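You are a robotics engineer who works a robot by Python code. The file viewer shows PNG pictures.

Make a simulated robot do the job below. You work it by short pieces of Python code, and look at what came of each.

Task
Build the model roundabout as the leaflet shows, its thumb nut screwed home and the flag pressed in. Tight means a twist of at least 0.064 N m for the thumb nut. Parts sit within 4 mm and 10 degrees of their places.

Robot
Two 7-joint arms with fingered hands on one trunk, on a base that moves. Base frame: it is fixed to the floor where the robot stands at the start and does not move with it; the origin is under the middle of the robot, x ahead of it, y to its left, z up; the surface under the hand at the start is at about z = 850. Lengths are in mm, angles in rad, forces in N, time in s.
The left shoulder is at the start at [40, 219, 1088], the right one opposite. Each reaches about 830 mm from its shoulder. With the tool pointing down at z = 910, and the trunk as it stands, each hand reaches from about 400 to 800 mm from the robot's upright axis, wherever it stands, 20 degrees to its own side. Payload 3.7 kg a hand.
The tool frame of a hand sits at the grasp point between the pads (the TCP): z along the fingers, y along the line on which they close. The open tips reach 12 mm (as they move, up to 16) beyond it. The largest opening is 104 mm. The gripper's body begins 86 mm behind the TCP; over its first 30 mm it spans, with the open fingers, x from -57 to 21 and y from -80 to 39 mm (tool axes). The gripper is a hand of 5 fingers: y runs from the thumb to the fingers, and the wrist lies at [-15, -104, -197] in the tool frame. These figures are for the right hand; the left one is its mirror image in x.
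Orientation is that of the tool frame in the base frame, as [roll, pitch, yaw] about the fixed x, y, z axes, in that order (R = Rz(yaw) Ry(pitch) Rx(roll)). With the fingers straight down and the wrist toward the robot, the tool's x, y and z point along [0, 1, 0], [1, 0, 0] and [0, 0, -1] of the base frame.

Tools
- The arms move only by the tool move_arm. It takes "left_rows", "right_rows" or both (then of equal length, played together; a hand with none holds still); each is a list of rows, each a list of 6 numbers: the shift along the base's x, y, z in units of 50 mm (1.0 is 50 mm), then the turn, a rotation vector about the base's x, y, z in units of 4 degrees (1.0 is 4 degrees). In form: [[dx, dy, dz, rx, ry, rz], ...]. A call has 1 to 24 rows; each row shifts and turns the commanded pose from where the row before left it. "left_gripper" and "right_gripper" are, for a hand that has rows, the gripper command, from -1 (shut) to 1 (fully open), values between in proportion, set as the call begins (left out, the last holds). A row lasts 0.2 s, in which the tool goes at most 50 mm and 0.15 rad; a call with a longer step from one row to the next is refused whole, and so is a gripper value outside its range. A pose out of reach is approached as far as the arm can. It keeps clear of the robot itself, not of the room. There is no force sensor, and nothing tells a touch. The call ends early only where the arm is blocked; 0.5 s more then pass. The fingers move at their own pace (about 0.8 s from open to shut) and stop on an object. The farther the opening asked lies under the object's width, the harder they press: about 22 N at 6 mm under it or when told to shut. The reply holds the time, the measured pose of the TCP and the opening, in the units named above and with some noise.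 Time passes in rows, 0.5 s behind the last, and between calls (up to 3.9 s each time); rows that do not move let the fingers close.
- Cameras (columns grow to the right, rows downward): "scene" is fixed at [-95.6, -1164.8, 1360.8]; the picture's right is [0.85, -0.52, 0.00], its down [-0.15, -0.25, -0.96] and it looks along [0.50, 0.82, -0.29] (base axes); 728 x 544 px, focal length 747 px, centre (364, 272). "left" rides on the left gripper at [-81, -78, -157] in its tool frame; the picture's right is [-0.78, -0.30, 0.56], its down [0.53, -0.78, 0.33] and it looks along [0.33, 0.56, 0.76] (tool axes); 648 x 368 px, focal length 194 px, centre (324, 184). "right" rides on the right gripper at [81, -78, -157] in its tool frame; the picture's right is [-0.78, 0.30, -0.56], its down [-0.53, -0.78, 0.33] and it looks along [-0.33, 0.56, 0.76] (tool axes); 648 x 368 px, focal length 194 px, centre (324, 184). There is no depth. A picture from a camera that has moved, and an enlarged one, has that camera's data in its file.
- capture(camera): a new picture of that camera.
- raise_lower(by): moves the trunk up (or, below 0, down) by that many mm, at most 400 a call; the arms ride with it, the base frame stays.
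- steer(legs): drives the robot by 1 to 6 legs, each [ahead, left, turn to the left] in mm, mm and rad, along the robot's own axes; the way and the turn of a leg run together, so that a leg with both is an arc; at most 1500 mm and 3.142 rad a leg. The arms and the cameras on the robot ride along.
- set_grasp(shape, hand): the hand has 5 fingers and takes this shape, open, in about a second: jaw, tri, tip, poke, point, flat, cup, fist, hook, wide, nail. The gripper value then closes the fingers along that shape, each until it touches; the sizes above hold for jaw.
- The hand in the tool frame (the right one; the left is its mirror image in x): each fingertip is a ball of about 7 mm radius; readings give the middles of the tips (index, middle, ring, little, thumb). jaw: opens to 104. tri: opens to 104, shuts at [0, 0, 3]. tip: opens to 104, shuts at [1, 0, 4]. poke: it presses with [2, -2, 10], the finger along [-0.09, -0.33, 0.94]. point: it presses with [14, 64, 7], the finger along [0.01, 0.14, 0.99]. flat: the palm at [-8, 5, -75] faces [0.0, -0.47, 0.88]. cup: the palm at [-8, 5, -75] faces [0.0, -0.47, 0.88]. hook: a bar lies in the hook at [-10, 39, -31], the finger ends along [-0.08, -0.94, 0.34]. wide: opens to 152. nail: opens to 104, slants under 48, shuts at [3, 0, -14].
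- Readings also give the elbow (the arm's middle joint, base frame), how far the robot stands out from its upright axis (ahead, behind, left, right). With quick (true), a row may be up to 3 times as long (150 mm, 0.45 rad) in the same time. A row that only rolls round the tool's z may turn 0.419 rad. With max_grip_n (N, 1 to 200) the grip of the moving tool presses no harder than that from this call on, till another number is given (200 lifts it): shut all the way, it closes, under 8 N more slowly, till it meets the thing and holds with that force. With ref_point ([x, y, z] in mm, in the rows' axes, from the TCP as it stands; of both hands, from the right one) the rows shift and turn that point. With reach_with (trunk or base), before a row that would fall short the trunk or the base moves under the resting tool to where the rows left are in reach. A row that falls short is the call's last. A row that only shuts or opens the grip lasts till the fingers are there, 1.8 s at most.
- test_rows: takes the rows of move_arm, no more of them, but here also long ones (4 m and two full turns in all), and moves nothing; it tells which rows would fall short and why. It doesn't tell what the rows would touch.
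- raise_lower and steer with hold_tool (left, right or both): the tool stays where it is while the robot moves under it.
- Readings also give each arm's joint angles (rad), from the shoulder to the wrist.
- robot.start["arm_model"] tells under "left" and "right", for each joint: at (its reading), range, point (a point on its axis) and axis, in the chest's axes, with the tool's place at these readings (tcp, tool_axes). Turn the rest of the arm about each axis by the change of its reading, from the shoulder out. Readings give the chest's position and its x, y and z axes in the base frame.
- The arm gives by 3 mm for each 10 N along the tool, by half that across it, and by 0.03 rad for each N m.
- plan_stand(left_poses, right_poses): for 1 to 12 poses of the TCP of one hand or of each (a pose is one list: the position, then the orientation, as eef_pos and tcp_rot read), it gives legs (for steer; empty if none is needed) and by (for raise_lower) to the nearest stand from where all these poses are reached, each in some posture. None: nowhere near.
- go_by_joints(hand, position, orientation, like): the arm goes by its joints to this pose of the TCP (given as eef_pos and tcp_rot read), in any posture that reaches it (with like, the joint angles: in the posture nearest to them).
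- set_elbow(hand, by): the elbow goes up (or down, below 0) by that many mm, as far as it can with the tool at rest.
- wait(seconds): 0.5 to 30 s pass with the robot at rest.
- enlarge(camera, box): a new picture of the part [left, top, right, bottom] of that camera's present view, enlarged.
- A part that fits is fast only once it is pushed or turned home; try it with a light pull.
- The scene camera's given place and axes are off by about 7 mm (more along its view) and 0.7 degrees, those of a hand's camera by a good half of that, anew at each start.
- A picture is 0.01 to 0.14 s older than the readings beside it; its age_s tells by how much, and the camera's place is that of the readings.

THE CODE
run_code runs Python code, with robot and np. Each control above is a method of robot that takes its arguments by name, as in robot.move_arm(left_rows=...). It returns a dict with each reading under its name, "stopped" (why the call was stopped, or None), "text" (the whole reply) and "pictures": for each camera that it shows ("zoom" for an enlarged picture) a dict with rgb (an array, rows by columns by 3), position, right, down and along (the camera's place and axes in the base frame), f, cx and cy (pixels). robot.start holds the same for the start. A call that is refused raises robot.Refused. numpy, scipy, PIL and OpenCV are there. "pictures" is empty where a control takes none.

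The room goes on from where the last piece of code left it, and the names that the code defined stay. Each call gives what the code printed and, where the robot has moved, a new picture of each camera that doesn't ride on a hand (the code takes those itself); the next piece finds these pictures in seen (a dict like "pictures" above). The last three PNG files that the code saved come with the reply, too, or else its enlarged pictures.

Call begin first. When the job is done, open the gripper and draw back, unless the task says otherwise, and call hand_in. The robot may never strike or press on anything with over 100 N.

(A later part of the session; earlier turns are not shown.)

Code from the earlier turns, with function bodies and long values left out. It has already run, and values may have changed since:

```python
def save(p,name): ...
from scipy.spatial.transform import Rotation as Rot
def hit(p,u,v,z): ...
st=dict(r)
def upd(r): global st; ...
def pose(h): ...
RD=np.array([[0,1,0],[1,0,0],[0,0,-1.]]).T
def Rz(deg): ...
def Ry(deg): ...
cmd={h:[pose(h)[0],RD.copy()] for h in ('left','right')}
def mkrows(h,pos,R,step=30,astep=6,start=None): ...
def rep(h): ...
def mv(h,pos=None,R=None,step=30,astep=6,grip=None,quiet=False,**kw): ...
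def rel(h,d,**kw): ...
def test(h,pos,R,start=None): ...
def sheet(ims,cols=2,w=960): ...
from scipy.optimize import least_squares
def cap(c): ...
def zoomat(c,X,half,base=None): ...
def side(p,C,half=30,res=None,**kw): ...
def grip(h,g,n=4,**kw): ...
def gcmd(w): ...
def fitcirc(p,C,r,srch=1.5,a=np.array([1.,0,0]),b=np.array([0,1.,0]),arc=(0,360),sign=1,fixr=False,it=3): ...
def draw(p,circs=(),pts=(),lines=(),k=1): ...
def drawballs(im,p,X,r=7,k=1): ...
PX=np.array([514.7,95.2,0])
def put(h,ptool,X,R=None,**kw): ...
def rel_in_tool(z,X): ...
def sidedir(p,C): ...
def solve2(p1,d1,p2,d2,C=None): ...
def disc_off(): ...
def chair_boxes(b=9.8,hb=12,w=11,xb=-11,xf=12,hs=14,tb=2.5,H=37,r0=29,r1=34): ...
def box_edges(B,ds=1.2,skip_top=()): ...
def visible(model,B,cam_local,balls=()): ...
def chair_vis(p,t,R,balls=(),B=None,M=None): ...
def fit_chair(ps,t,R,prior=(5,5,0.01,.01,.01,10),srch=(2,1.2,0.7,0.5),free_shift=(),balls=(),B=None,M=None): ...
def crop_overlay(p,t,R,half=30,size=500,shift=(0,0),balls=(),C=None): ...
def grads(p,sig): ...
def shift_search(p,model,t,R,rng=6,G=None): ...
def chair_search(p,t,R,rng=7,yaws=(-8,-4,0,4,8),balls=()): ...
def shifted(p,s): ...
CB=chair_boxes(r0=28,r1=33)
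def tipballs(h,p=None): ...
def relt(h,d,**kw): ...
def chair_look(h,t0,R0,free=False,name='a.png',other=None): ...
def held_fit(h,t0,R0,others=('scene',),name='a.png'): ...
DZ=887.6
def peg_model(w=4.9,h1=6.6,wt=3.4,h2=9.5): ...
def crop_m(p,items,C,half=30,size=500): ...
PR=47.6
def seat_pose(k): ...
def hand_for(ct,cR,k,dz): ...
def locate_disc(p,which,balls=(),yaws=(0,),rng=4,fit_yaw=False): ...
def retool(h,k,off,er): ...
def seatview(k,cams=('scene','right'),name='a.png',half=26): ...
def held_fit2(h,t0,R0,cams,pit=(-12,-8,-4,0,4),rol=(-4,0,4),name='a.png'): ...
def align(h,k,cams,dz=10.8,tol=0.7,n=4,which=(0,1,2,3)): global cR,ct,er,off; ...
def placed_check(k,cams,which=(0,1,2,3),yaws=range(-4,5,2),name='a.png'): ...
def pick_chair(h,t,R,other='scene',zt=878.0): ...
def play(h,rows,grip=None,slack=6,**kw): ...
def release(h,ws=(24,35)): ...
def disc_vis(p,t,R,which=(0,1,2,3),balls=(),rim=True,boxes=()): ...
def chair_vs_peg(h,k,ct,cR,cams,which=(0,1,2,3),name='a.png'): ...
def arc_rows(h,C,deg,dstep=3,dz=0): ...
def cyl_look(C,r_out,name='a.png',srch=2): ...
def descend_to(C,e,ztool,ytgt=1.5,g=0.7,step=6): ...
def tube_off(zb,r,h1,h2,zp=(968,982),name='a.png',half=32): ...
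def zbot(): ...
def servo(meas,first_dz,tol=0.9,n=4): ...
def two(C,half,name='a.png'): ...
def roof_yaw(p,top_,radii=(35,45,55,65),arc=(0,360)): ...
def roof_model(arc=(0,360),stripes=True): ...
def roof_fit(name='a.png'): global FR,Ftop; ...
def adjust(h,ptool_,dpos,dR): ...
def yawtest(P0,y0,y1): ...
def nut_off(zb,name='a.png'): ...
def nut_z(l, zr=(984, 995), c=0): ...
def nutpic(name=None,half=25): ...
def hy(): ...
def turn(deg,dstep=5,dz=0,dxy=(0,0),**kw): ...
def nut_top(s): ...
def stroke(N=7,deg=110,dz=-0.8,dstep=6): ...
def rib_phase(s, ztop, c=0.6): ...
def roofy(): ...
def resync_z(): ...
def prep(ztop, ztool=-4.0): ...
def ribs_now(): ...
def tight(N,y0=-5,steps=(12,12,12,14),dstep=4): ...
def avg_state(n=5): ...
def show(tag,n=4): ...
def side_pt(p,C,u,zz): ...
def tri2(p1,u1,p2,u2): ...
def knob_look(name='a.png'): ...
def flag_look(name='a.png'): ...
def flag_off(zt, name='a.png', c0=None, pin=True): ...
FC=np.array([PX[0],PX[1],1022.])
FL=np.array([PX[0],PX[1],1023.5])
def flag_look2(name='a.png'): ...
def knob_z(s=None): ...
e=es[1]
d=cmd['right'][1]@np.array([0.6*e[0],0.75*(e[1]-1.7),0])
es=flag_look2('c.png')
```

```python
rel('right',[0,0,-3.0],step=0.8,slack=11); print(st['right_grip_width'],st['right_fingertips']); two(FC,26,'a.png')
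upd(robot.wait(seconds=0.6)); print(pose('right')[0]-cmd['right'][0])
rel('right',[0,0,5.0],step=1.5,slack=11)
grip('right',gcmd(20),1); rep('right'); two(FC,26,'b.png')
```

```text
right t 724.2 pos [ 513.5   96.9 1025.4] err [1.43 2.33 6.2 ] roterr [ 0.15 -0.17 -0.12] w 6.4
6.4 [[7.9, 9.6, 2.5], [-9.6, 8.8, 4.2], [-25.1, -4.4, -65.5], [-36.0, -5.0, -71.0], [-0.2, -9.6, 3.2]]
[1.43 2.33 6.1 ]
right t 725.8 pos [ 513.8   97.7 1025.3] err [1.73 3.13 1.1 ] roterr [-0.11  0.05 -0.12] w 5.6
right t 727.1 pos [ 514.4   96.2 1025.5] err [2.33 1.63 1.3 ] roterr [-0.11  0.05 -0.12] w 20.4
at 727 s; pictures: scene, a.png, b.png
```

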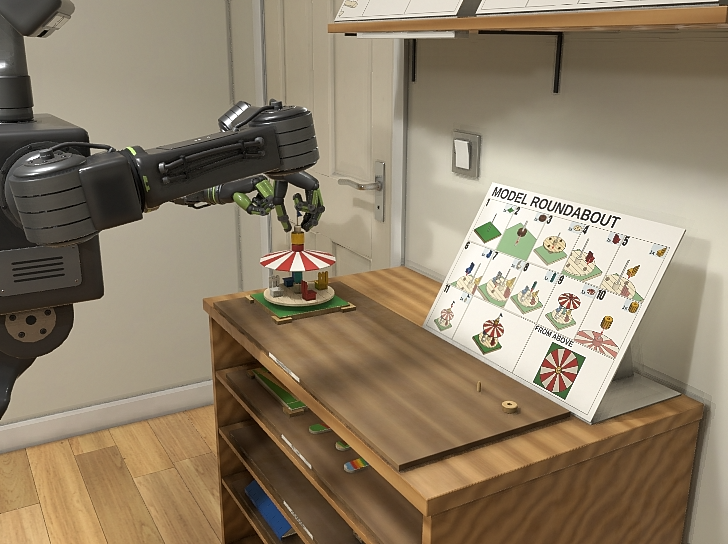

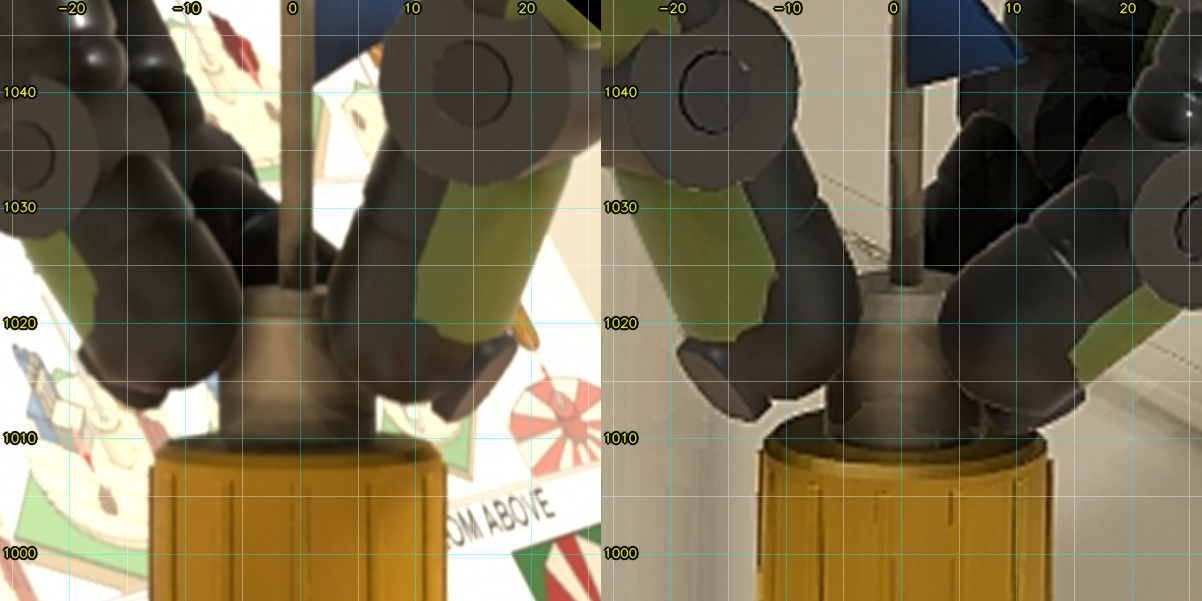

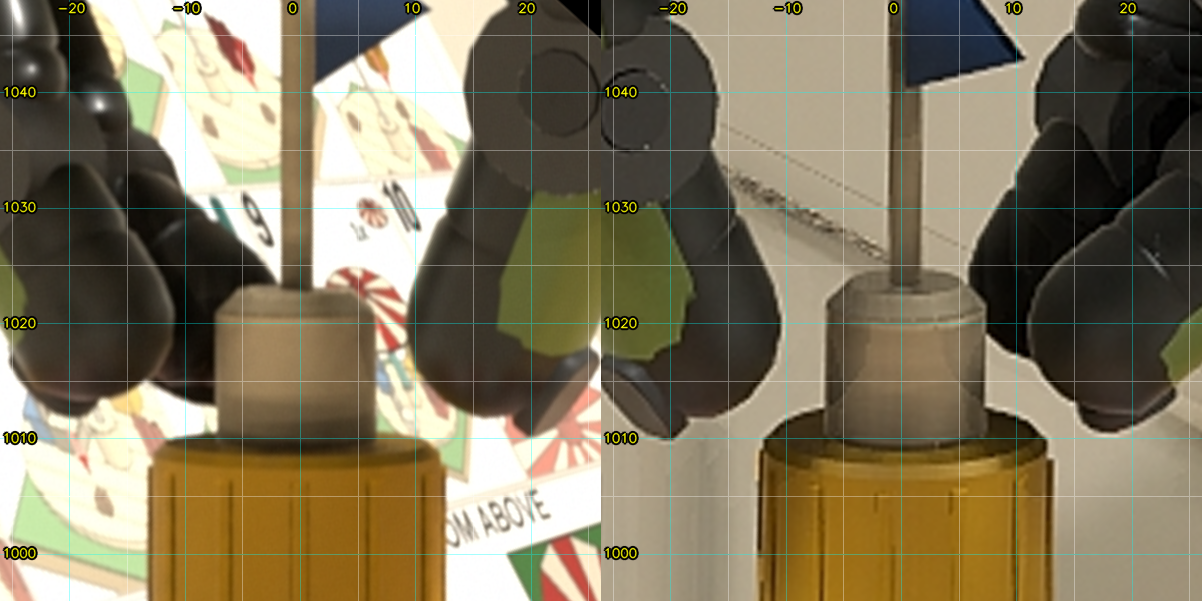

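```python
rel('right',[0,0,-1.0],step=1,quiet=True)
grip('right',-1,8,max_grip_n=1.5); print(st['right_grip_width'],st['right_fingertips'])
two(FC,26,'a.png')
rel('right',[0,0,3.0],step=1); two(FC,26,'b.png'); print(st['right_grip_width'])
```

```text
5.4 [[7.7, 11.5, 4.3], [-7.2, 10.0, 4.4], [-25.4, -7.7, -57.3], [-37.0, -7.5, -63.4], [-0.7, -12.1, 3.1]]
right t 730.8 pos [ 513.7   95.7 1026.2] err [1.63 1.13 0.  ] roterr [-0.1   0.11 -0.12] w 5.3
5.3
at 731 s; pictures: scene, a.png, b.png
```

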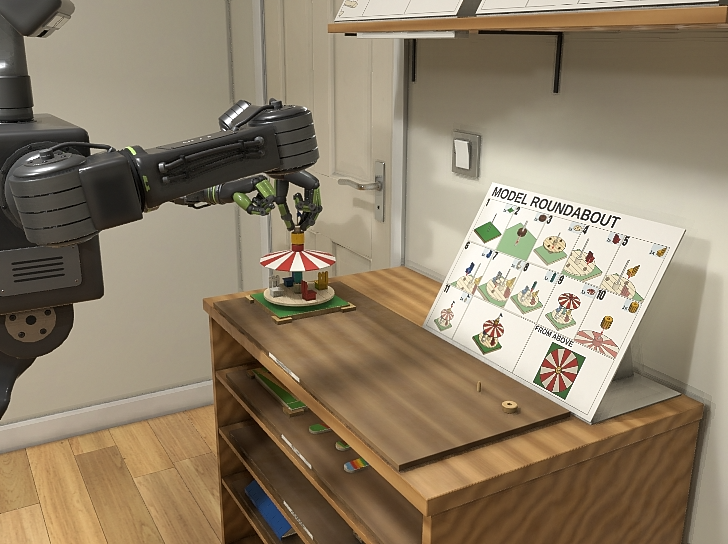

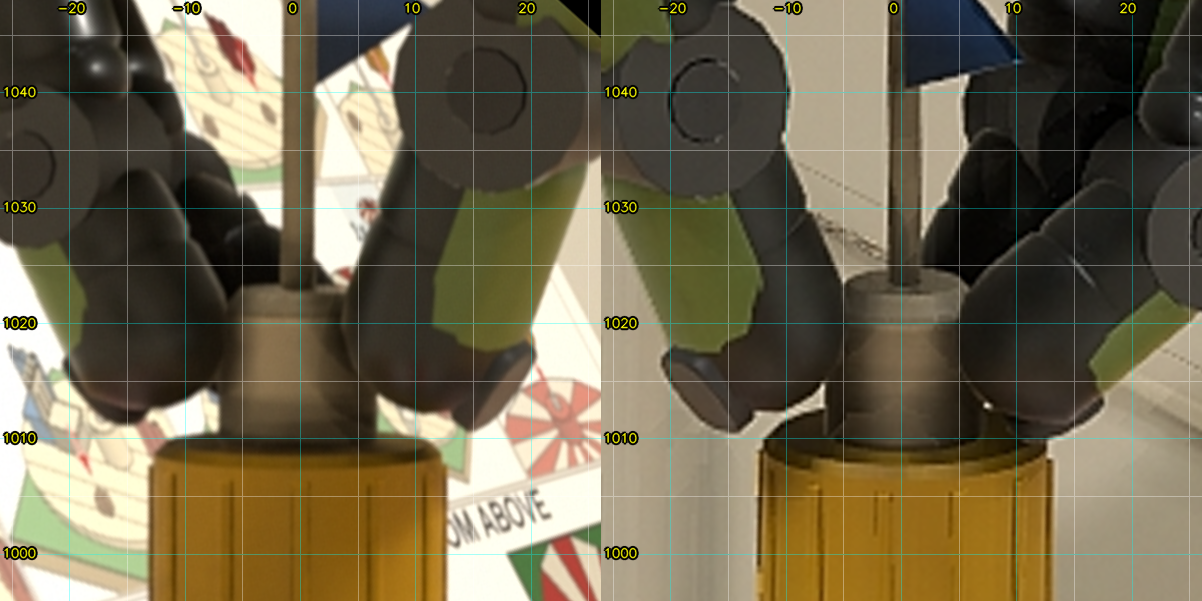

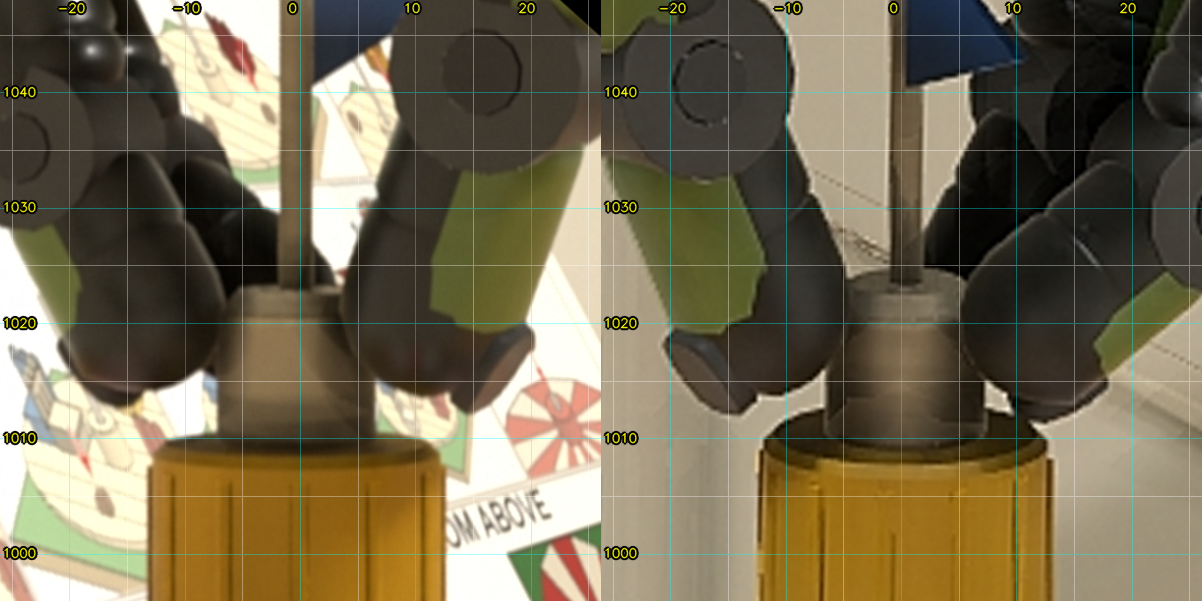

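```python
release('right',(18,34))
rel('right',[0,0,30],step=5); grip('right',gcmd(60),1); rel('right',[0,0,55],step=12)
s=zoomat('scene',[PX[0],PX[1],955],125); save(s,'a.png')
import linecache,re
keys=sorted([k for k in linecache.cache if re.fullmatch(r'code\d+',k)],key=lambda k:int(k[4:]))
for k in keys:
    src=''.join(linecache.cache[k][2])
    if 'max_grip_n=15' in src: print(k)
print(len(keys),keys[:3],keys[-3:])
```

```text
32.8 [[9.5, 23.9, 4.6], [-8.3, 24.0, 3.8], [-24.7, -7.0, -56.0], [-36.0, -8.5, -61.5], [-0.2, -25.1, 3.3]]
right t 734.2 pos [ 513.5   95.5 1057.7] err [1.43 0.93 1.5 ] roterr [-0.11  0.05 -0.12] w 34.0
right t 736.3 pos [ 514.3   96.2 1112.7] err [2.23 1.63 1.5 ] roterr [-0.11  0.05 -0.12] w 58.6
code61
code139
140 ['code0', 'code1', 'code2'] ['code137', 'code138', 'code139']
at 736 s; pictures: scene, a.png
```

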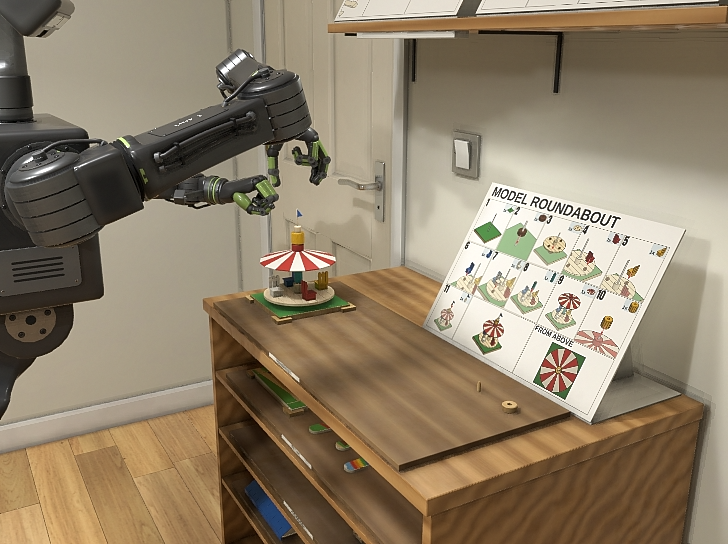

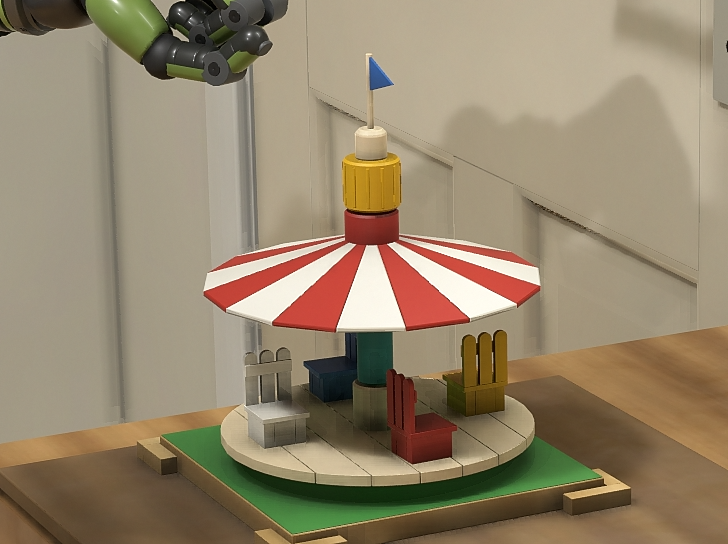

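```python
print(DZ,PR)
for k,cams in ((0,('scene','left')),(1,('scene','left')),(2,('scene','left')),(3,('scene','left'))):
    try: placed_check(k,cams,which=(),name='abc'[min(k,2)]+'.png')
    except Exception as ex: print(k,ex)
print('roof',roofy()[0])
s=cap('scene'); print([hit(s,*uv,860.3) for uv in ((213,306),(399,463))],[hit(s,*uv,850) for uv in ((203,298),(427,499))])
print(st['text'])
```

```text
887.6 47.6
   scene 176.6 0.64
   left 176.24 0.49
disc yaw 176.42 chair - seat [-0.72  0.05  0.34] [-0.08 -0.06  0.23] 0.86
   scene 176.21 0.58
   left 176.9 0.45
disc yaw 176.56 chair - seat [ 0.15 -0.43  0.38] [0.1  0.01 4.04] 0.74
   scene 176.57 0.61
   left 176.68 0.42
disc yaw 176.63 chair - seat [0.55 0.3  0.42] [-0.12  0.05  1.76] 0.72
   scene 177.37 0.67
   left 176.72 0.51
disc yaw 177.05 chair - seat [0.03 0.63 0.28] [ 0.53  0.3  -2.26] 0.78
roof -4.7
[array([365.1 , 178.06, 860.3 ]), array([ 358.76, -497.18,  860.3 ])] [array([374.43, 264.36, 850.  ]), array([ 352.74, -565.57,  850.  ])]
time: 736.3
left_eef_pos: [559.4, 291.1, 999.5]
left_tcp_rot: [2.273, 0.001, 0.702]
left_grip_width: 0.0
left_shape: fist
left_fingertips: [[-4.8, -4.6, -57.6], [10.2, -7.2, -57.0], [25.4, -10.0, -62.5], [37.3, -9.6, -67.2], [-20.2, 17.3, -18.4]]
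left_joint angles: [0.681, 1.161, -0.773, 1.48, 2.834, -0.672, -1.623]
left_elbow: [136.7, 503.2, 1076.8]
right_eef_pos: [514.3, 96.2, 1112.7]
right_tcp_rot: [-3.141, 0.002, 1.429]
right_grip_width: 58.6
right_shape: tri
right_fingertips: [[8.9, 37.2, 4.0], [-8.7, 37.1, 4.0], [-24.7, -7.0, -56.0], [-36.0, -8.5, -61.5], [0.0, -38.0, 3.6]]
right_joint angles: [1.88, -0.024, -1.511, 1.367, -1.925, 1.648, -1.648]
right_elbow: [339.8, -190.8, 1273.0]
right joints allow a turn about the tool's z of: [0.873, -1.047]
trunk travel left (down, up): [-416.0, 55.0]
robot x, y, heading: [-3.7, 1.1, -0.002]
stands out: [589.0, 334.0, 575.0, 272.0]
chest position: [2.2, 2.8, 1175.9]
chest axes: [[1.0, 0.0, -0.0022], [0.0, 1.0, -0.0023], [0.0022, 0.0023, 1.0]]
at 736 s; pictures: a.png, b.png, c.png
```

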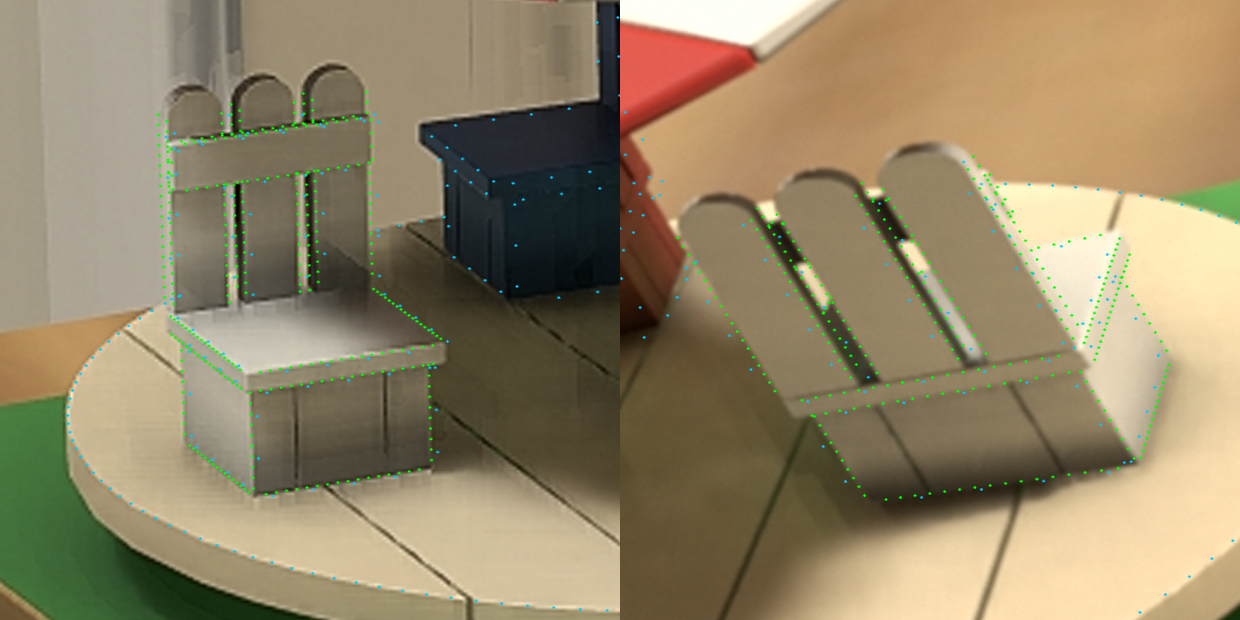

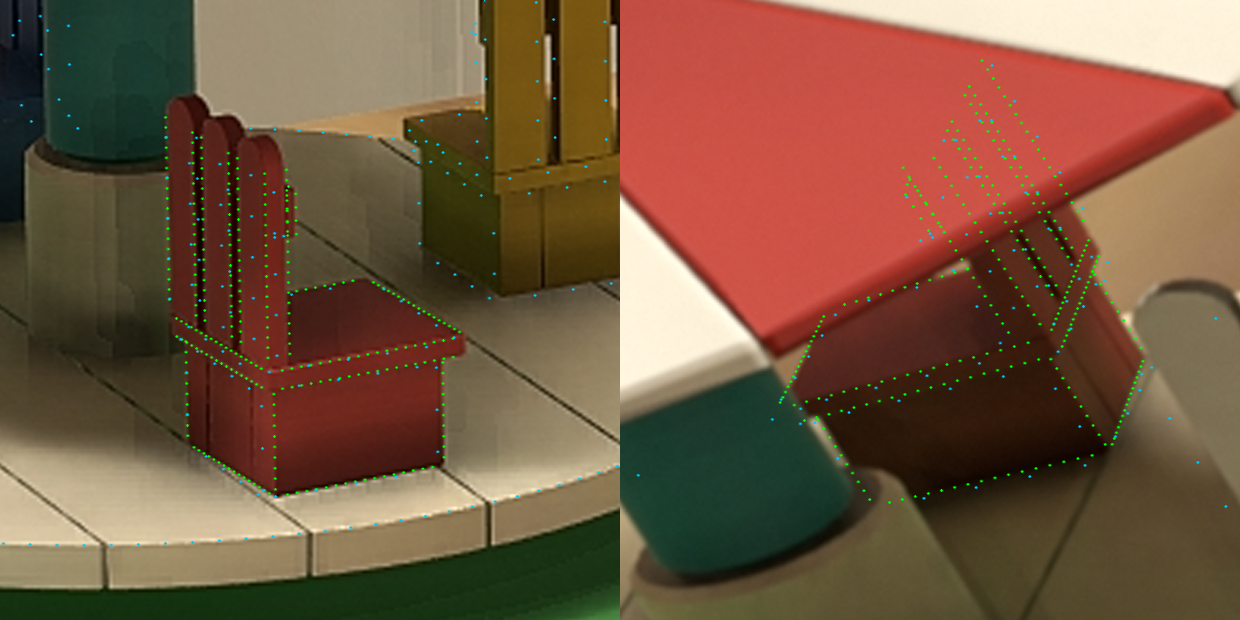

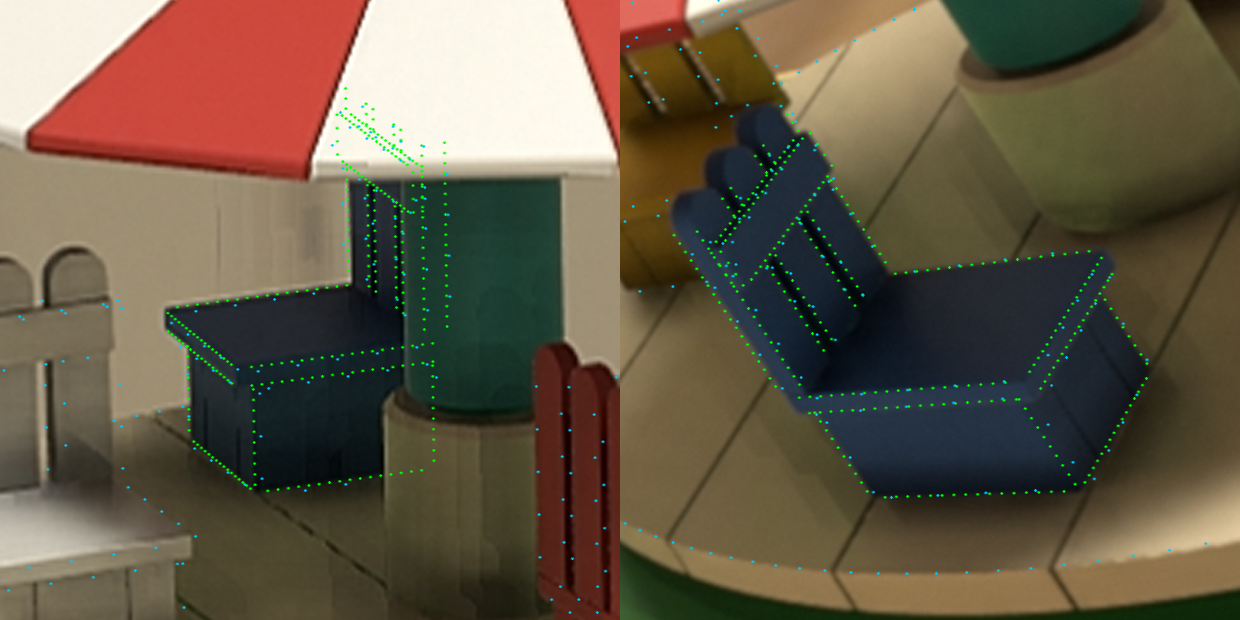

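```python
print(CB)
mv('right',[470,-60,1112],step=25,slack=8); mv('right',[430,-180,1030],step=25,slack=8)
upd(robot.set_grasp(shape='point',hand='right')); print(st['right_fingertips'])
TIP=np.array([14,64,0.]); RP=Rz(25)@Ry(-48)@RD
tw,Rw=seat_pose(0); print(tw)
for X in ([420,-120,1000],[400,60,930],[465,93,905]):
    print(X,test('right',np.array(X)-RP@TIP,RP)[:420])
```

```text
[((-9.8, -9.8, 0), (9.8, 9.8, 12)), ((-11, -11, 12), (12, 11, 14)), ((-11, -11, 14), (-8.5, -5, 37)), ((-11, -3, 14), (-8.5, 3, 37)), ((-11, 5, 14), (-8.5, 11, 37)), ((-8.5, -11, 28), (-7.5, 11, 33))]
right t 738.3 pos [ 470.7  -59.3 1112.9] err [0.7 0.7 0.9] roterr [-0.11  0.05 -0.12] w 58.6
right t 740.3 pos [ 431.8 -178.6 1030.7] err [1.8 1.4 0.7] roterr [-0.11  0.05 -0.12] w 58.6
[[12.8, 63.6, -1.2], [-9.4, -7.4, -52.0], [-25.2, -11.2, -57.3], [-36.5, -11.0, -61.5], [18.4, 31.8, -25.7]]
[467.16  97.65 887.6 ]
[420, -120, 1000] right hand would fall short: row 2, 3, 4 (row 2: joint 4 at its end (1 is at the shoulder); short by 18.0 mm and 0.192 rad; another posture of the arm reaches the last pose; with reach_with the robot looks for a place from which the rows are in reach)
right fingertips at the last pose, as now bent (base frame): [[422.0, -119.0, 1001.0], [354.0, -176.0, 982.0], [355.0, -192.0, 983.0], [356.0, -205.0, 986.0], [384.0, -
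[400, 60, 930] right hand would fall short: row 3, 4, 5 (row 3: joint 3, 4, 5 at its end (1 is at the shoulder); short by 23.0 mm and 0.087 rad; another posture of the arm reaches the last pose; with reach_with the robot looks for a place from which the rows are in reach)
right fingertips at the last pose, as now bent (base frame): [[402.0, 60.0, 931.0], [333.0, 3.0, 912.0], [334.0, -13.0, 913.0], [336.0, -25.0, 916.0], [363.0, 48.
[465, 93, 905] right hand would fall short: row 3, 4, 5 (row 3: joint 3, 5 at its end (1 is at the shoulder); short by 19.0 mm and 0.07 rad; another posture of the arm reaches the last pose; with reach_with the robot looks for a place from which the rows are in reach)
right fingertips at the last pose, as now bent (base frame): [[467.0, 93.0, 906.0], [398.0, 36.0, 887.0], [399.0, 20.0, 888.0], [401.0, 8.0, 891.0], [428.0, 81.0, 899
at 742 s; pictures: scene
```

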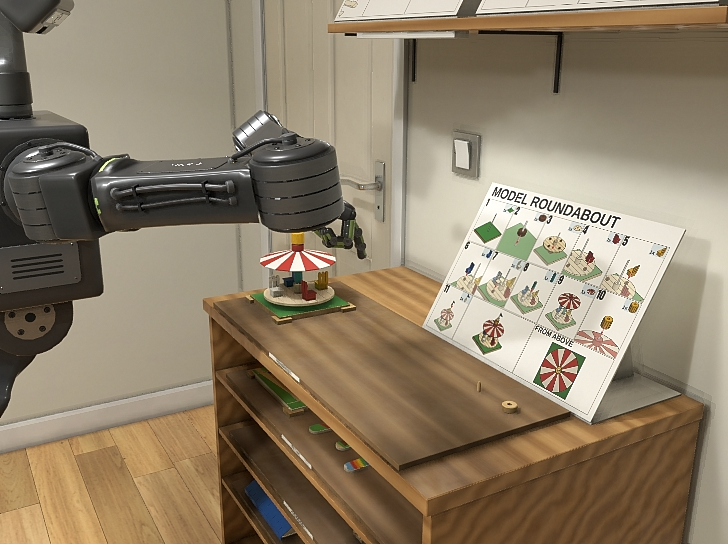

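```python
AM=robot.start['arm_model']['right']; Q0=np.array(AM['at']); LIM=np.array(AM['range']); PTS=np.array(AM['point']); AX=np.array(AM['axis'])
CP=np.array(st['chest position']); CA=np.array(st['chest axes']).T
def fk(q,CP=None):
    CP=np.array(st['chest position']) if CP is None else CP
    R=np.eye(3); t=np.zeros(3); J=[]
    for i in range(7):
        J.append(R@PTS[i]+t); Ri=Rot.from_rotvec(AX[i]/np.linalg.norm(AX[i])*(q[i]-Q0[i])).as_matrix(); t=R@(PTS[i]-Ri@PTS[i])+t; R=R@Ri
    return CP+CA@(R@np.array(AM['tcp'])+t),CA@R@np.array(AM['tool_axes']).T,CP+np.array(J)@CA.T
p_,R_,J_=fk(st['right_joint angles']); print(p_,pose('right')[0],J_.round(0))
def ik(P,R,q0,CP=None,w=0.02):
    def f(q):
        p,Rr,_=fk(q,CP); return np.r_[(p-P),300*Rot.from_matrix(Rr@R.T).as_rotvec(),w*(q-q0)]
    s=least_squares(f,np.clip(q0,LIM[:,0]+.06,LIM[:,1]-.06),bounds=(LIM[:,0]+.05,LIM[:,1]-.05),max_nfev=60); return s.x,np.linalg.norm(s.fun[:6])
rng=np.random.default_rng(0); sols=[]
Pf=np.array([465,93,905])-RP@TIP
for i in range(60):
    q,er=ik(Pf,RP,rng.uniform(LIM[:,0],LIM[:,1]))
    if er<1: sols.append((np.minimum(q-LIM[:,0],LIM[:,1]-q).min(),q,fk(q)[2][3]))
sols.sort(key=lambda s:-s[0])
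for m,q,el in sols[:22]: print(round(m,2),q.round(2),el.round(0))
print(st['right_joint angles'])
```

```text
[ 430.33 -178.82 1032.73] [ 431.7 -178.5 1031.1] [[  41. -148. 1181.]
 [  41. -217. 1181.]
 [  97. -294. 1191.]
 [ 243. -460. 1216.]
 [ 282. -373. 1223.]
 [ 324. -179. 1230.]
 [ 357. -183. 1186.]]
0.58 [ 0.41  0.41 -1.31  1.94  2.23  0.91 -1.73] [ 164. -326.  909.]
0.58 [ 0.21  0.33 -1.08  1.94  2.23  0.74 -1.91] [ 113. -305.  885.]
0.58 [ 0.17  0.31 -1.04  1.94  2.23  0.71 -1.95] [ 103. -299.  881.]
0.58 [ 0.01  0.21 -0.85  1.94  2.28  0.55 -2.16] [  58. -267.  868.]
0.58 [ 0.7   0.43 -1.64  1.94 -0.84 -1.13  1.63] [ 231. -333.  955.]
0.58 [ 0.63  0.44 -1.55  1.94 -0.86 -1.08  1.58] [ 214. -334.  942.]
0.58 [ 0.59  0.44 -1.52  1.94 -0.87 -1.05  1.56] [ 207. -333.  937.]
0.58 [ 0.58  0.43 -1.5   1.94 -0.87 -1.04  1.55] [ 204. -333.  935.]
0.58 [ 0.35  0.39 -1.25  1.94 -0.91 -0.87  1.37] [ 151. -322.  902.]
0.58 [ 0.23  0.34 -1.1   1.94 -0.92 -0.76  1.26] [ 118. -308.  887.]
0.58 [ 0.15  0.3  -1.02  1.94 -0.91 -0.69  1.18] [  98. -297.  879.]
0.58 [ 0.15  0.3  -1.01  1.94 -0.91 -0.68  1.17] [  97. -296.  879.]
0.58 [-0.    0.19 -0.83  1.94 -0.85 -0.53  0.95] [  53. -263.  867.]
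0.57 [ 0.66  0.44 -1.6   1.94  2.29  1.11 -1.54] [ 223. -333.  948.]
0.56 [-0.04  0.15 -0.79  1.94 -0.81 -0.49  0.87] [  42. -252.  865.]
0.49 [ 0.92  0.4  -1.88  1.94  2.37  1.29 -1.35] [ 275. -323.  994.]
0.49 [ 0.92  0.4  -1.88  1.94  2.38  1.29 -1.35] [ 275. -323.  994.]
0.49 [-0.11  0.08 -0.7   1.94 -0.72 -0.42  0.7 ] [  22. -231.  864.]
0.47 [-0.09  0.1  -0.72  1.94  2.39  0.43 -2.4 ] [  27. -236.  864.]
0.45 [-0.14  0.05 -0.67  1.94 -0.66 -0.38  0.6 ] [  13. -220.  865.]
0.43 [ 1.14  0.3  -2.13  1.94 -0.65 -1.45  1.98] [ 316. -295. 1043.]
0.41 [-0.17  0.01 -0.63  1.94 -0.58 -0.35  0.48] [   4. -208.  866.]
[1.74, 0.934, -1.571, 2.286, -2.051, 1.555, -1.651]
at 742 s; pictures: none, as the robot has not moved
```

```python
upd(robot.set_grasp(shape='fist',hand='right'))
ROBS=(np.array([395.,20,935]),Rz(10)@Ry(-18)@RD)
print(test('right',*ROBS)[:300])
tb,Rb=seat_pose(3); print(tb,Rb[:,0])
TIPL=np.array([-13.,64,-1]); RPL=Rz(-68)@Ry(-48)@RD
SB=tb+Rb@[1.5,0,14]; back=-Rz(-68)@np.array([1.,0,0])
for X in (SB+back*110+[0,0,60],SB+back*60+[0,0,14],SB+[0,0,2]):
    print(X,test('left',X-RPL@TIPL,RPL)[:330])
```

```text
every row is in reach
right fingertips at the last pose, as now bent (base frame): [[374.0, 24.0, 985.0], [375.0, 8.0, 982.0], [373.0, -7.0, 989.0], [375.0, -19.0, 989.0], [407.0, 44.0, 961.0]]
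[517.15 142.74 887.6 ] [-1.    0.05  0.  ]
[474.45 244.8  961.6 ] every row is in reach
left fingertips at the last pose, as now bent (base frame): [[448.0, 331.0, 948.0], [462.0, 337.0, 946.0], [473.0, 349.0, 948.0], [483.0, 356.0, 951.0], [451.0, 284.0, 939.0]]
[493.18 198.45 915.6 ] every row is in reach
left fingertips at the last pose, as now bent (base frame): [[467.0, 285.0, 902.0], [481.0, 291.0, 900.0], [492.0, 302.0, 902.0], [502.0, 310.0, 905.0], [470.0, 238.0, 893.0]]
[515.65 142.81 903.6 ] every row is in reach
left fingertips at the last pose, as now bent (base frame): [[490.0, 229.0, 890.0], [503.0, 235.0, 888.0], [515.0, 247.0, 890.0], [525.0, 254.0, 893.0], [492.0, 182.0, 881.0]]
at 743 s; pictures: scene
```

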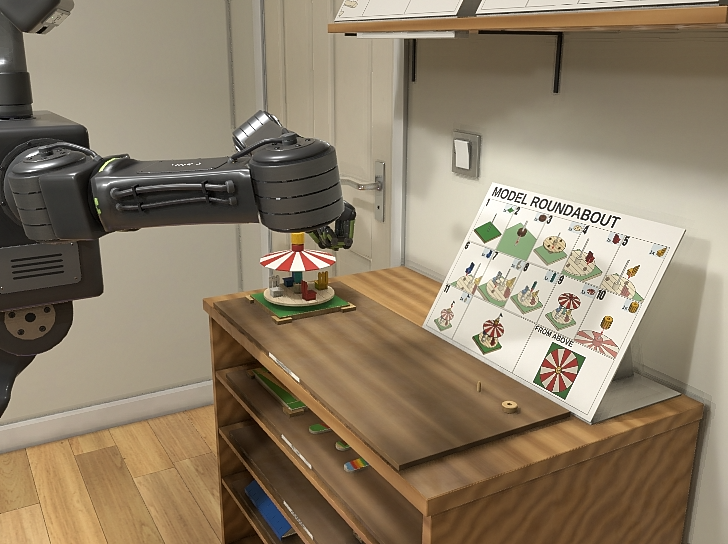

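```python
for h in ('left','right'):
    p,R=pose(h); cmd[h][0]=p-[0.5,0.5,0.5]
ROBS=(np.array([378.,22,915]),Rz(10)@Ry(-18)@RD)
t_=test('right',[385,-90,950],ROBS[1]); print(t_[:100])
mv('right',[385,-90,950],ROBS[1],step=20,slack=8)
t_=test('right',*ROBS); print(t_[:200])
if t_.startswith('every'): mv('right',*ROBS,step=15,slack=8)
print(st['right_joint angles'],st['right_elbow'])
mv('left',[520,330,990],step=20,slack=8)
upd(robot.set_grasp(shape='point',hand='left')); print(st['left_fingertips'])
put('left',TIPL,SB+back*110+[0,0,60],RPL,step=15,slack=8); print(st['left_joint angles'],st['left_elbow'])
save(cap('right'),'a.png'); save(cap('left'),'b.png'); save(zoomat('scene',SB+back*50+[0,0,30],130),'c.png')
```

```text
right hand would fall short: row 3 (row 3: joint 4 at its end (1 is at the shoulder); short by 32.0 
!! ['time: 745.2', 'right hand out of reach, approached as far as the arm can: row 6 (row 6: joint 4 at its end (1 is at the shoulder); short by 9.0 mm and 0.035 rad)', "right joints allow a turn about the tool's z of: [5.061, -1.047]"] [1.552, 0.787, -1.766, 2.517, -2.646, 1.55, -1.436]
right t 745.2 pos [ 398.  -107.6  967.5] err [ 13.  -17.6  17.5] roterr [-0.11  3.66 -4.07] w 0.0
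Traceback (most recent call last):
  File "code145", line 5, in <module>
    mv('right',[385,-90,950],ROBS[1],step=20,slack=8)
    ~~^^^^^^^^^^^^^^^^^^^^^^^^^^^^^^^^^^^^^^^^^^^^^^^
  File "code7", line 37, in mv
    r=play(h,rows,grip,**kw)
  File "code71", line 13, in play
    raise RuntimeError('move fell short')
RuntimeError: move fell short
at 745 s; pictures: scene
```

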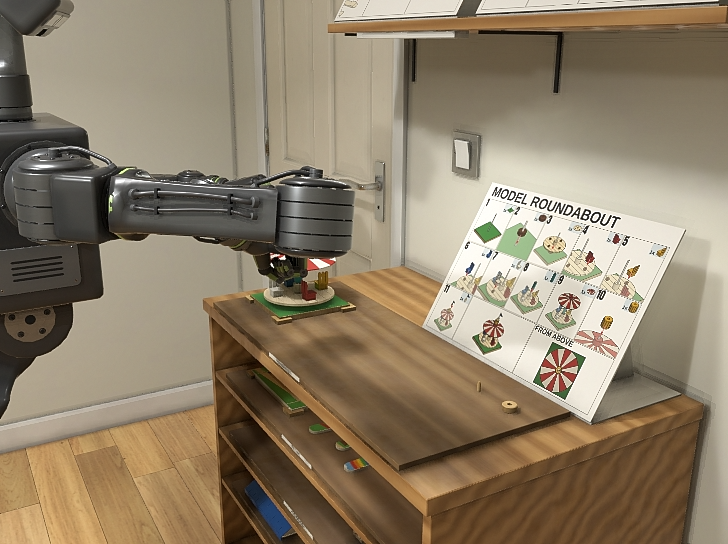

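```python
def resync(h):
    p,R=pose(h); cmd[h][0]=p-[0.5,0.5,0.5]; cmd[h][1]=R.copy()
def smv(h,P,R=None,**kw):
    R=cmd[h][1] if R is None else R; kw.setdefault('slack',8)
    rows,_,_=mkrows(h,np.array(P,float),R,30,8); t_=robot.test_rows(**{h+'_rows':rows[:24]})['text']
    if not t_.startswith('every'): raise RuntimeError(t_[:300])
    return mv(h,P,R,**kw)
resync('right')
smv('right',[395,-50,950],step=15)
ROBS=(np.array([380.,22,915]),Rz(10)@Ry(-16)@RD)
smv('right',*ROBS,step=12); print(st['right_joint angles'],st['right_elbow'])
smv('left',[520,330,990],step=20)
upd(robot.set_grasp(shape='point',hand='left')); print(st['left_fingertips'])
smv('left',SB+back*110+[0,0,60]-RPL@TIPL,RPL,step=15); print(st['left_joint angles'],st['left_elbow'])
save(cap('right'),'a.png'); save(cap('left'),'b.png'); save(zoomat('scene',SB+back*50+[0,0,30],130),'c.png')
```

```text
right t 746.7 pos [393.  -50.4 950.7] err [-2.  -0.4  0.7] roterr [-0.07  0.11  0.06] w 0.0
right t 748.6 pos [379.   22.5 915.9] err [-1.   0.5  0.9] roterr [-0.3   0.39  0.04] w 0.0
[1.492, 0.241, -1.932, 2.272, -2.738, 1.688, -1.18] [352.4, -277.8, 1151.4]
left t 750.3 pos [522.3 329.1 990.1] err [ 2.3 -0.9  0.1] roterr [0.26 0.14 0.22] w 0.0
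[[-14.8, 66.3, -0.9], [9.8, -6.2, -55.2], [25.4, -11.0, -56.5], [38.0, -11.1, -61.2], [-17.8, 32.9, -26.5]]
left t 753.9 pos [471.1 289.5 916.4] err [0.36 0.81 3.03] roterr [ 0.04  0.08 -0.11] w 95.7
[0.279, 0.934, -0.271, 1.347, 2.461, -1.206, -1.611] [109.1, 470.3, 1004.9]
at 754 s; pictures: scene, a.png, b.png, c.png
```

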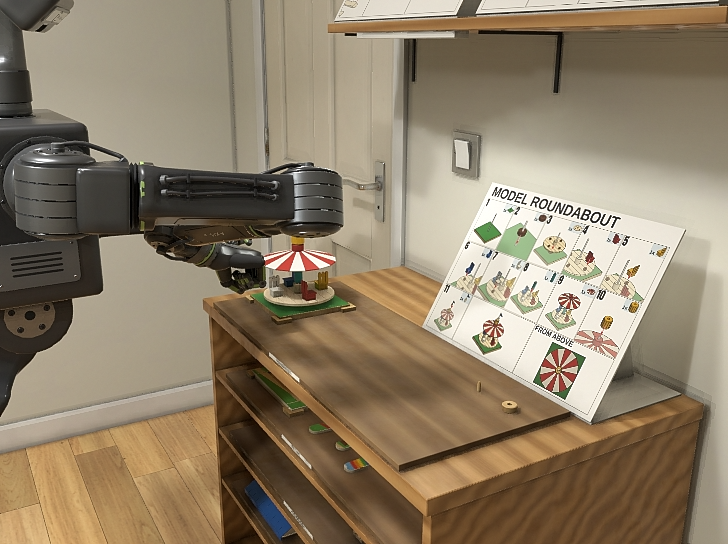

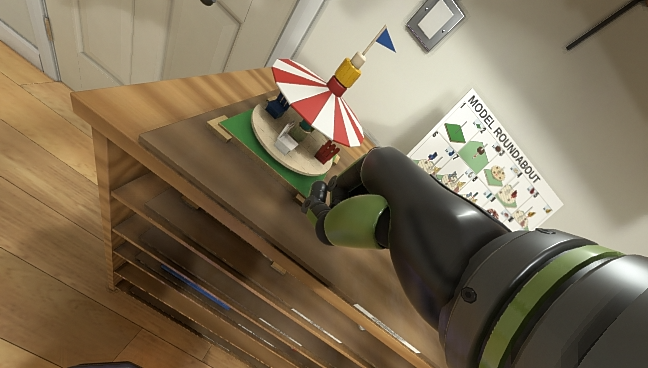

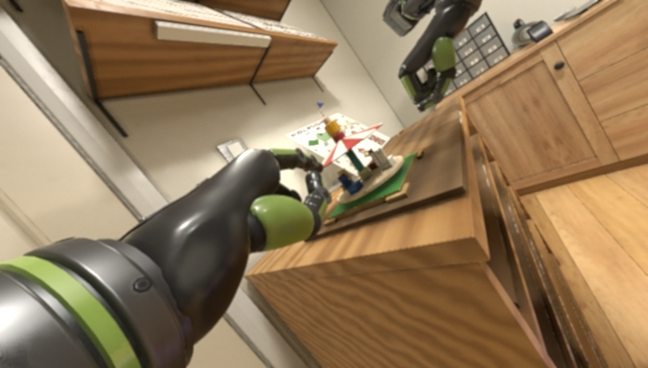

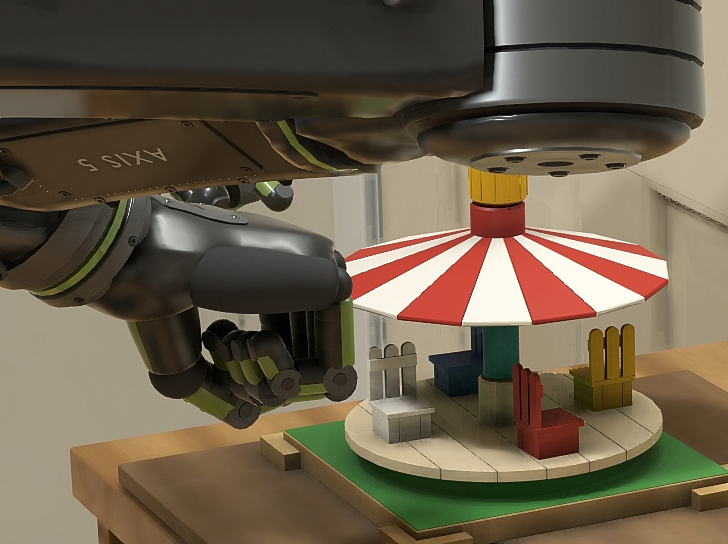

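```python
def ltip():
    p,R=pose('left'); return p+R@np.array(st['left_fingertips'][0])
def tipto(X,step=6):
    d=np.array(X,float)-ltip(); smv('left',cmd['left'][0]+d,step=step,quiet=True); print('tip',ltip(),'err',pose('left')[0]-cmd['left'][0])
def bview(name='a.png',half=60,C=None):
    C=SB+[0,25,10] if C is None else C
    z=zoomat('right',C,half*1.25); l=zoomat('left',C,half)
    save({'rgb':side(z,C,(half*1.3,half),res=half/380)},name); return z,l
tipto(SB+back*70+[0,0,22],10)
z,l=bview('a.png',70); save(l,'b.png')
```

```text
tip [489.08 208.8  921.02] err [0.01 1.88 0.43]
at 755 s; pictures: scene, a.png, b.png
```

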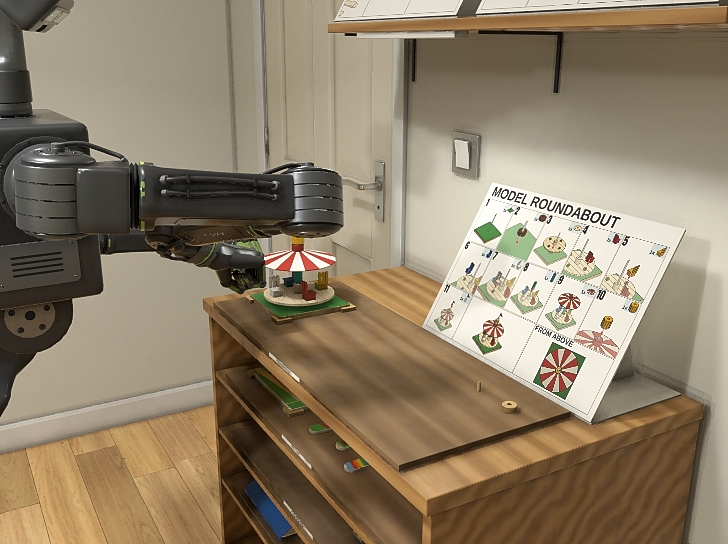

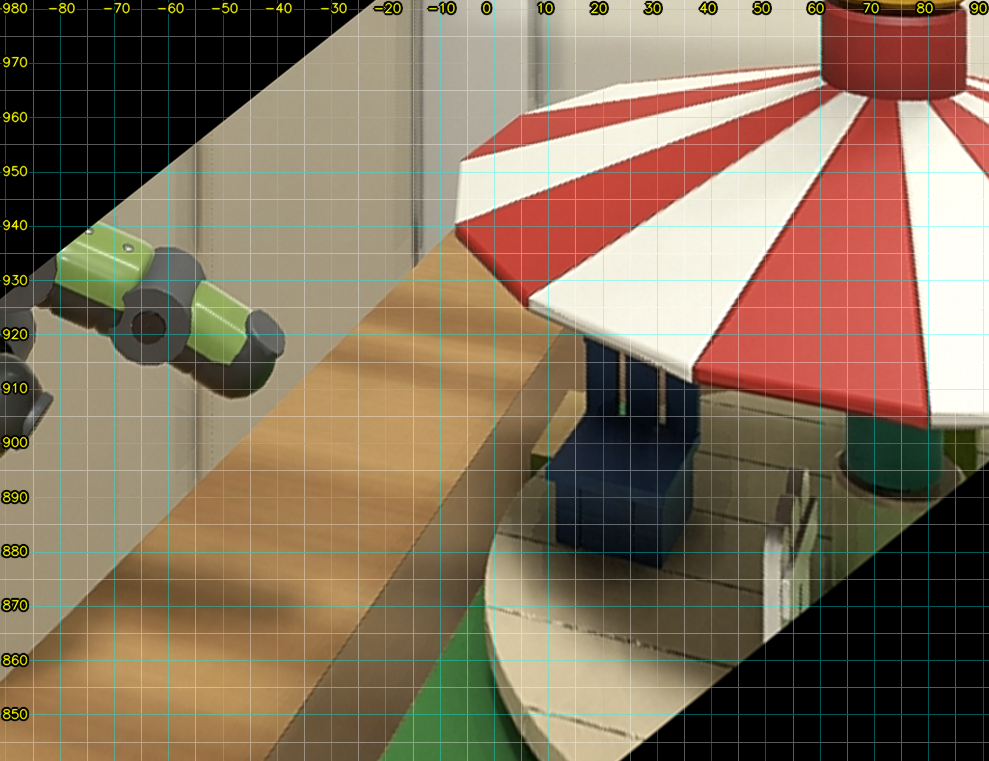

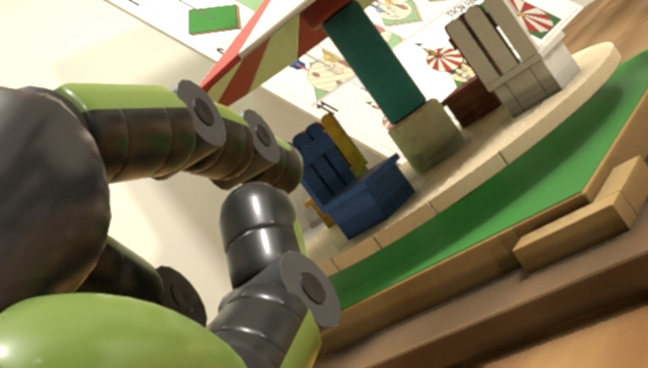

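```python
tipto(SB+back*25+[0,0,14],6); z,l=bview('a.png',50)
zl=zoomat('left',SB+[0,20,5],60); save({'rgb':side(zl,SB+[0,20,5],(70,45),res=0.14)},'b.png')
```

```text
tip [506.75 164.84 915.75] err [0.4  0.79 0.65]
at 757 s; pictures: scene, a.png, b.png
```

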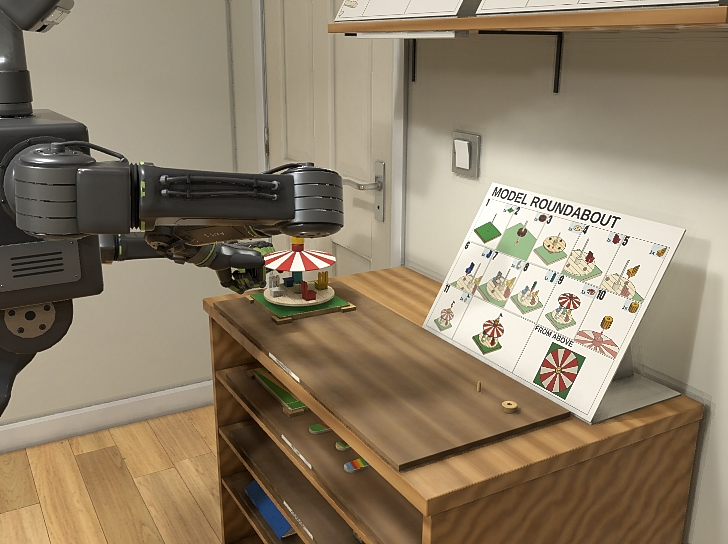

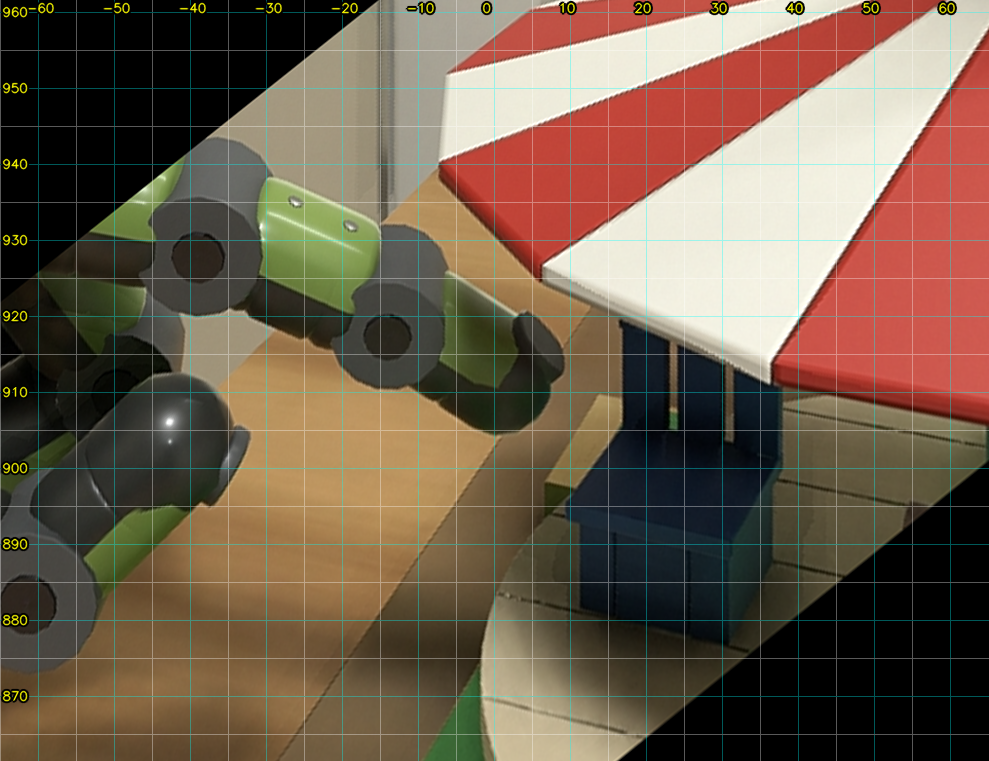

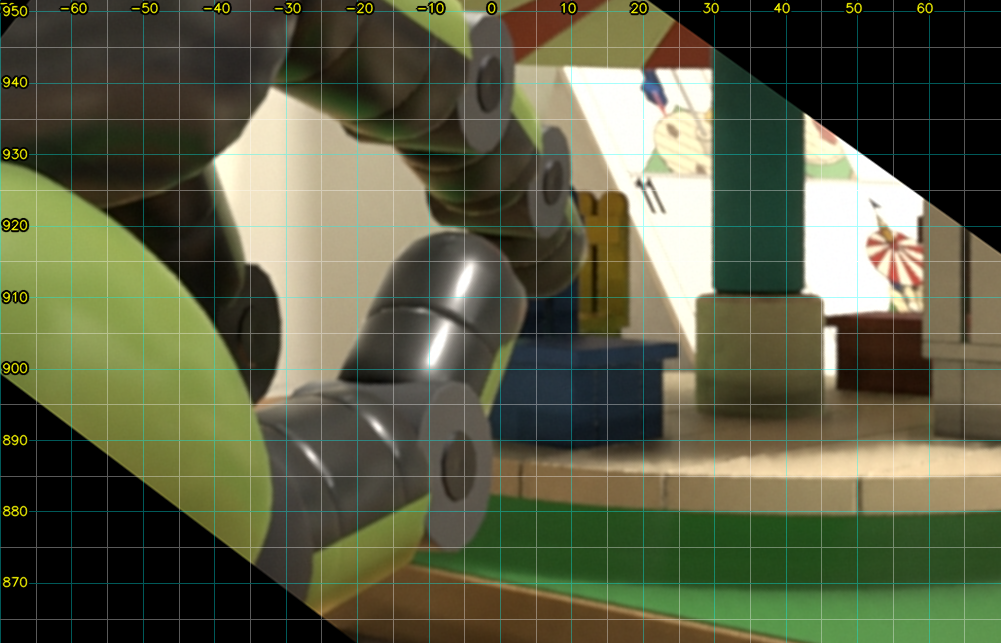

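```python
tipto(SB+back*1.5+[-0.5,0,12],5)
def bview2(name):
    C=SB+[0,0,0]; z=zoomat('right',C,45); l=zoomat('left',C,40); s=zoomat('scene',C,35)
    save(sheet([side(z,C,32,res=0.11),side(l,C,32,res=0.11),side(s,C,32,res=0.11)],3,590),name); return z,l,s
z0,l0,s0=bview2('a.png')
rel('left',[0,0,-4.5],step=1.5); print(ltip(),st['left_fingertips'][0]); z1,l1,s1=bview2('b.png')
```

```text
tip [514.65 143.82 914.44] err [0.46 0.42 1.5 ]
left t 759.5 pos [513.4 187.3 862.9] err [1.36 0.42 0.2 ] roterr [ 0.05  0.21 -0.23] w 95.7
[515.49 143.88 908.69] [-14.3, 61.5, -0.2]
at 760 s; pictures: scene, a.png, b.png
```

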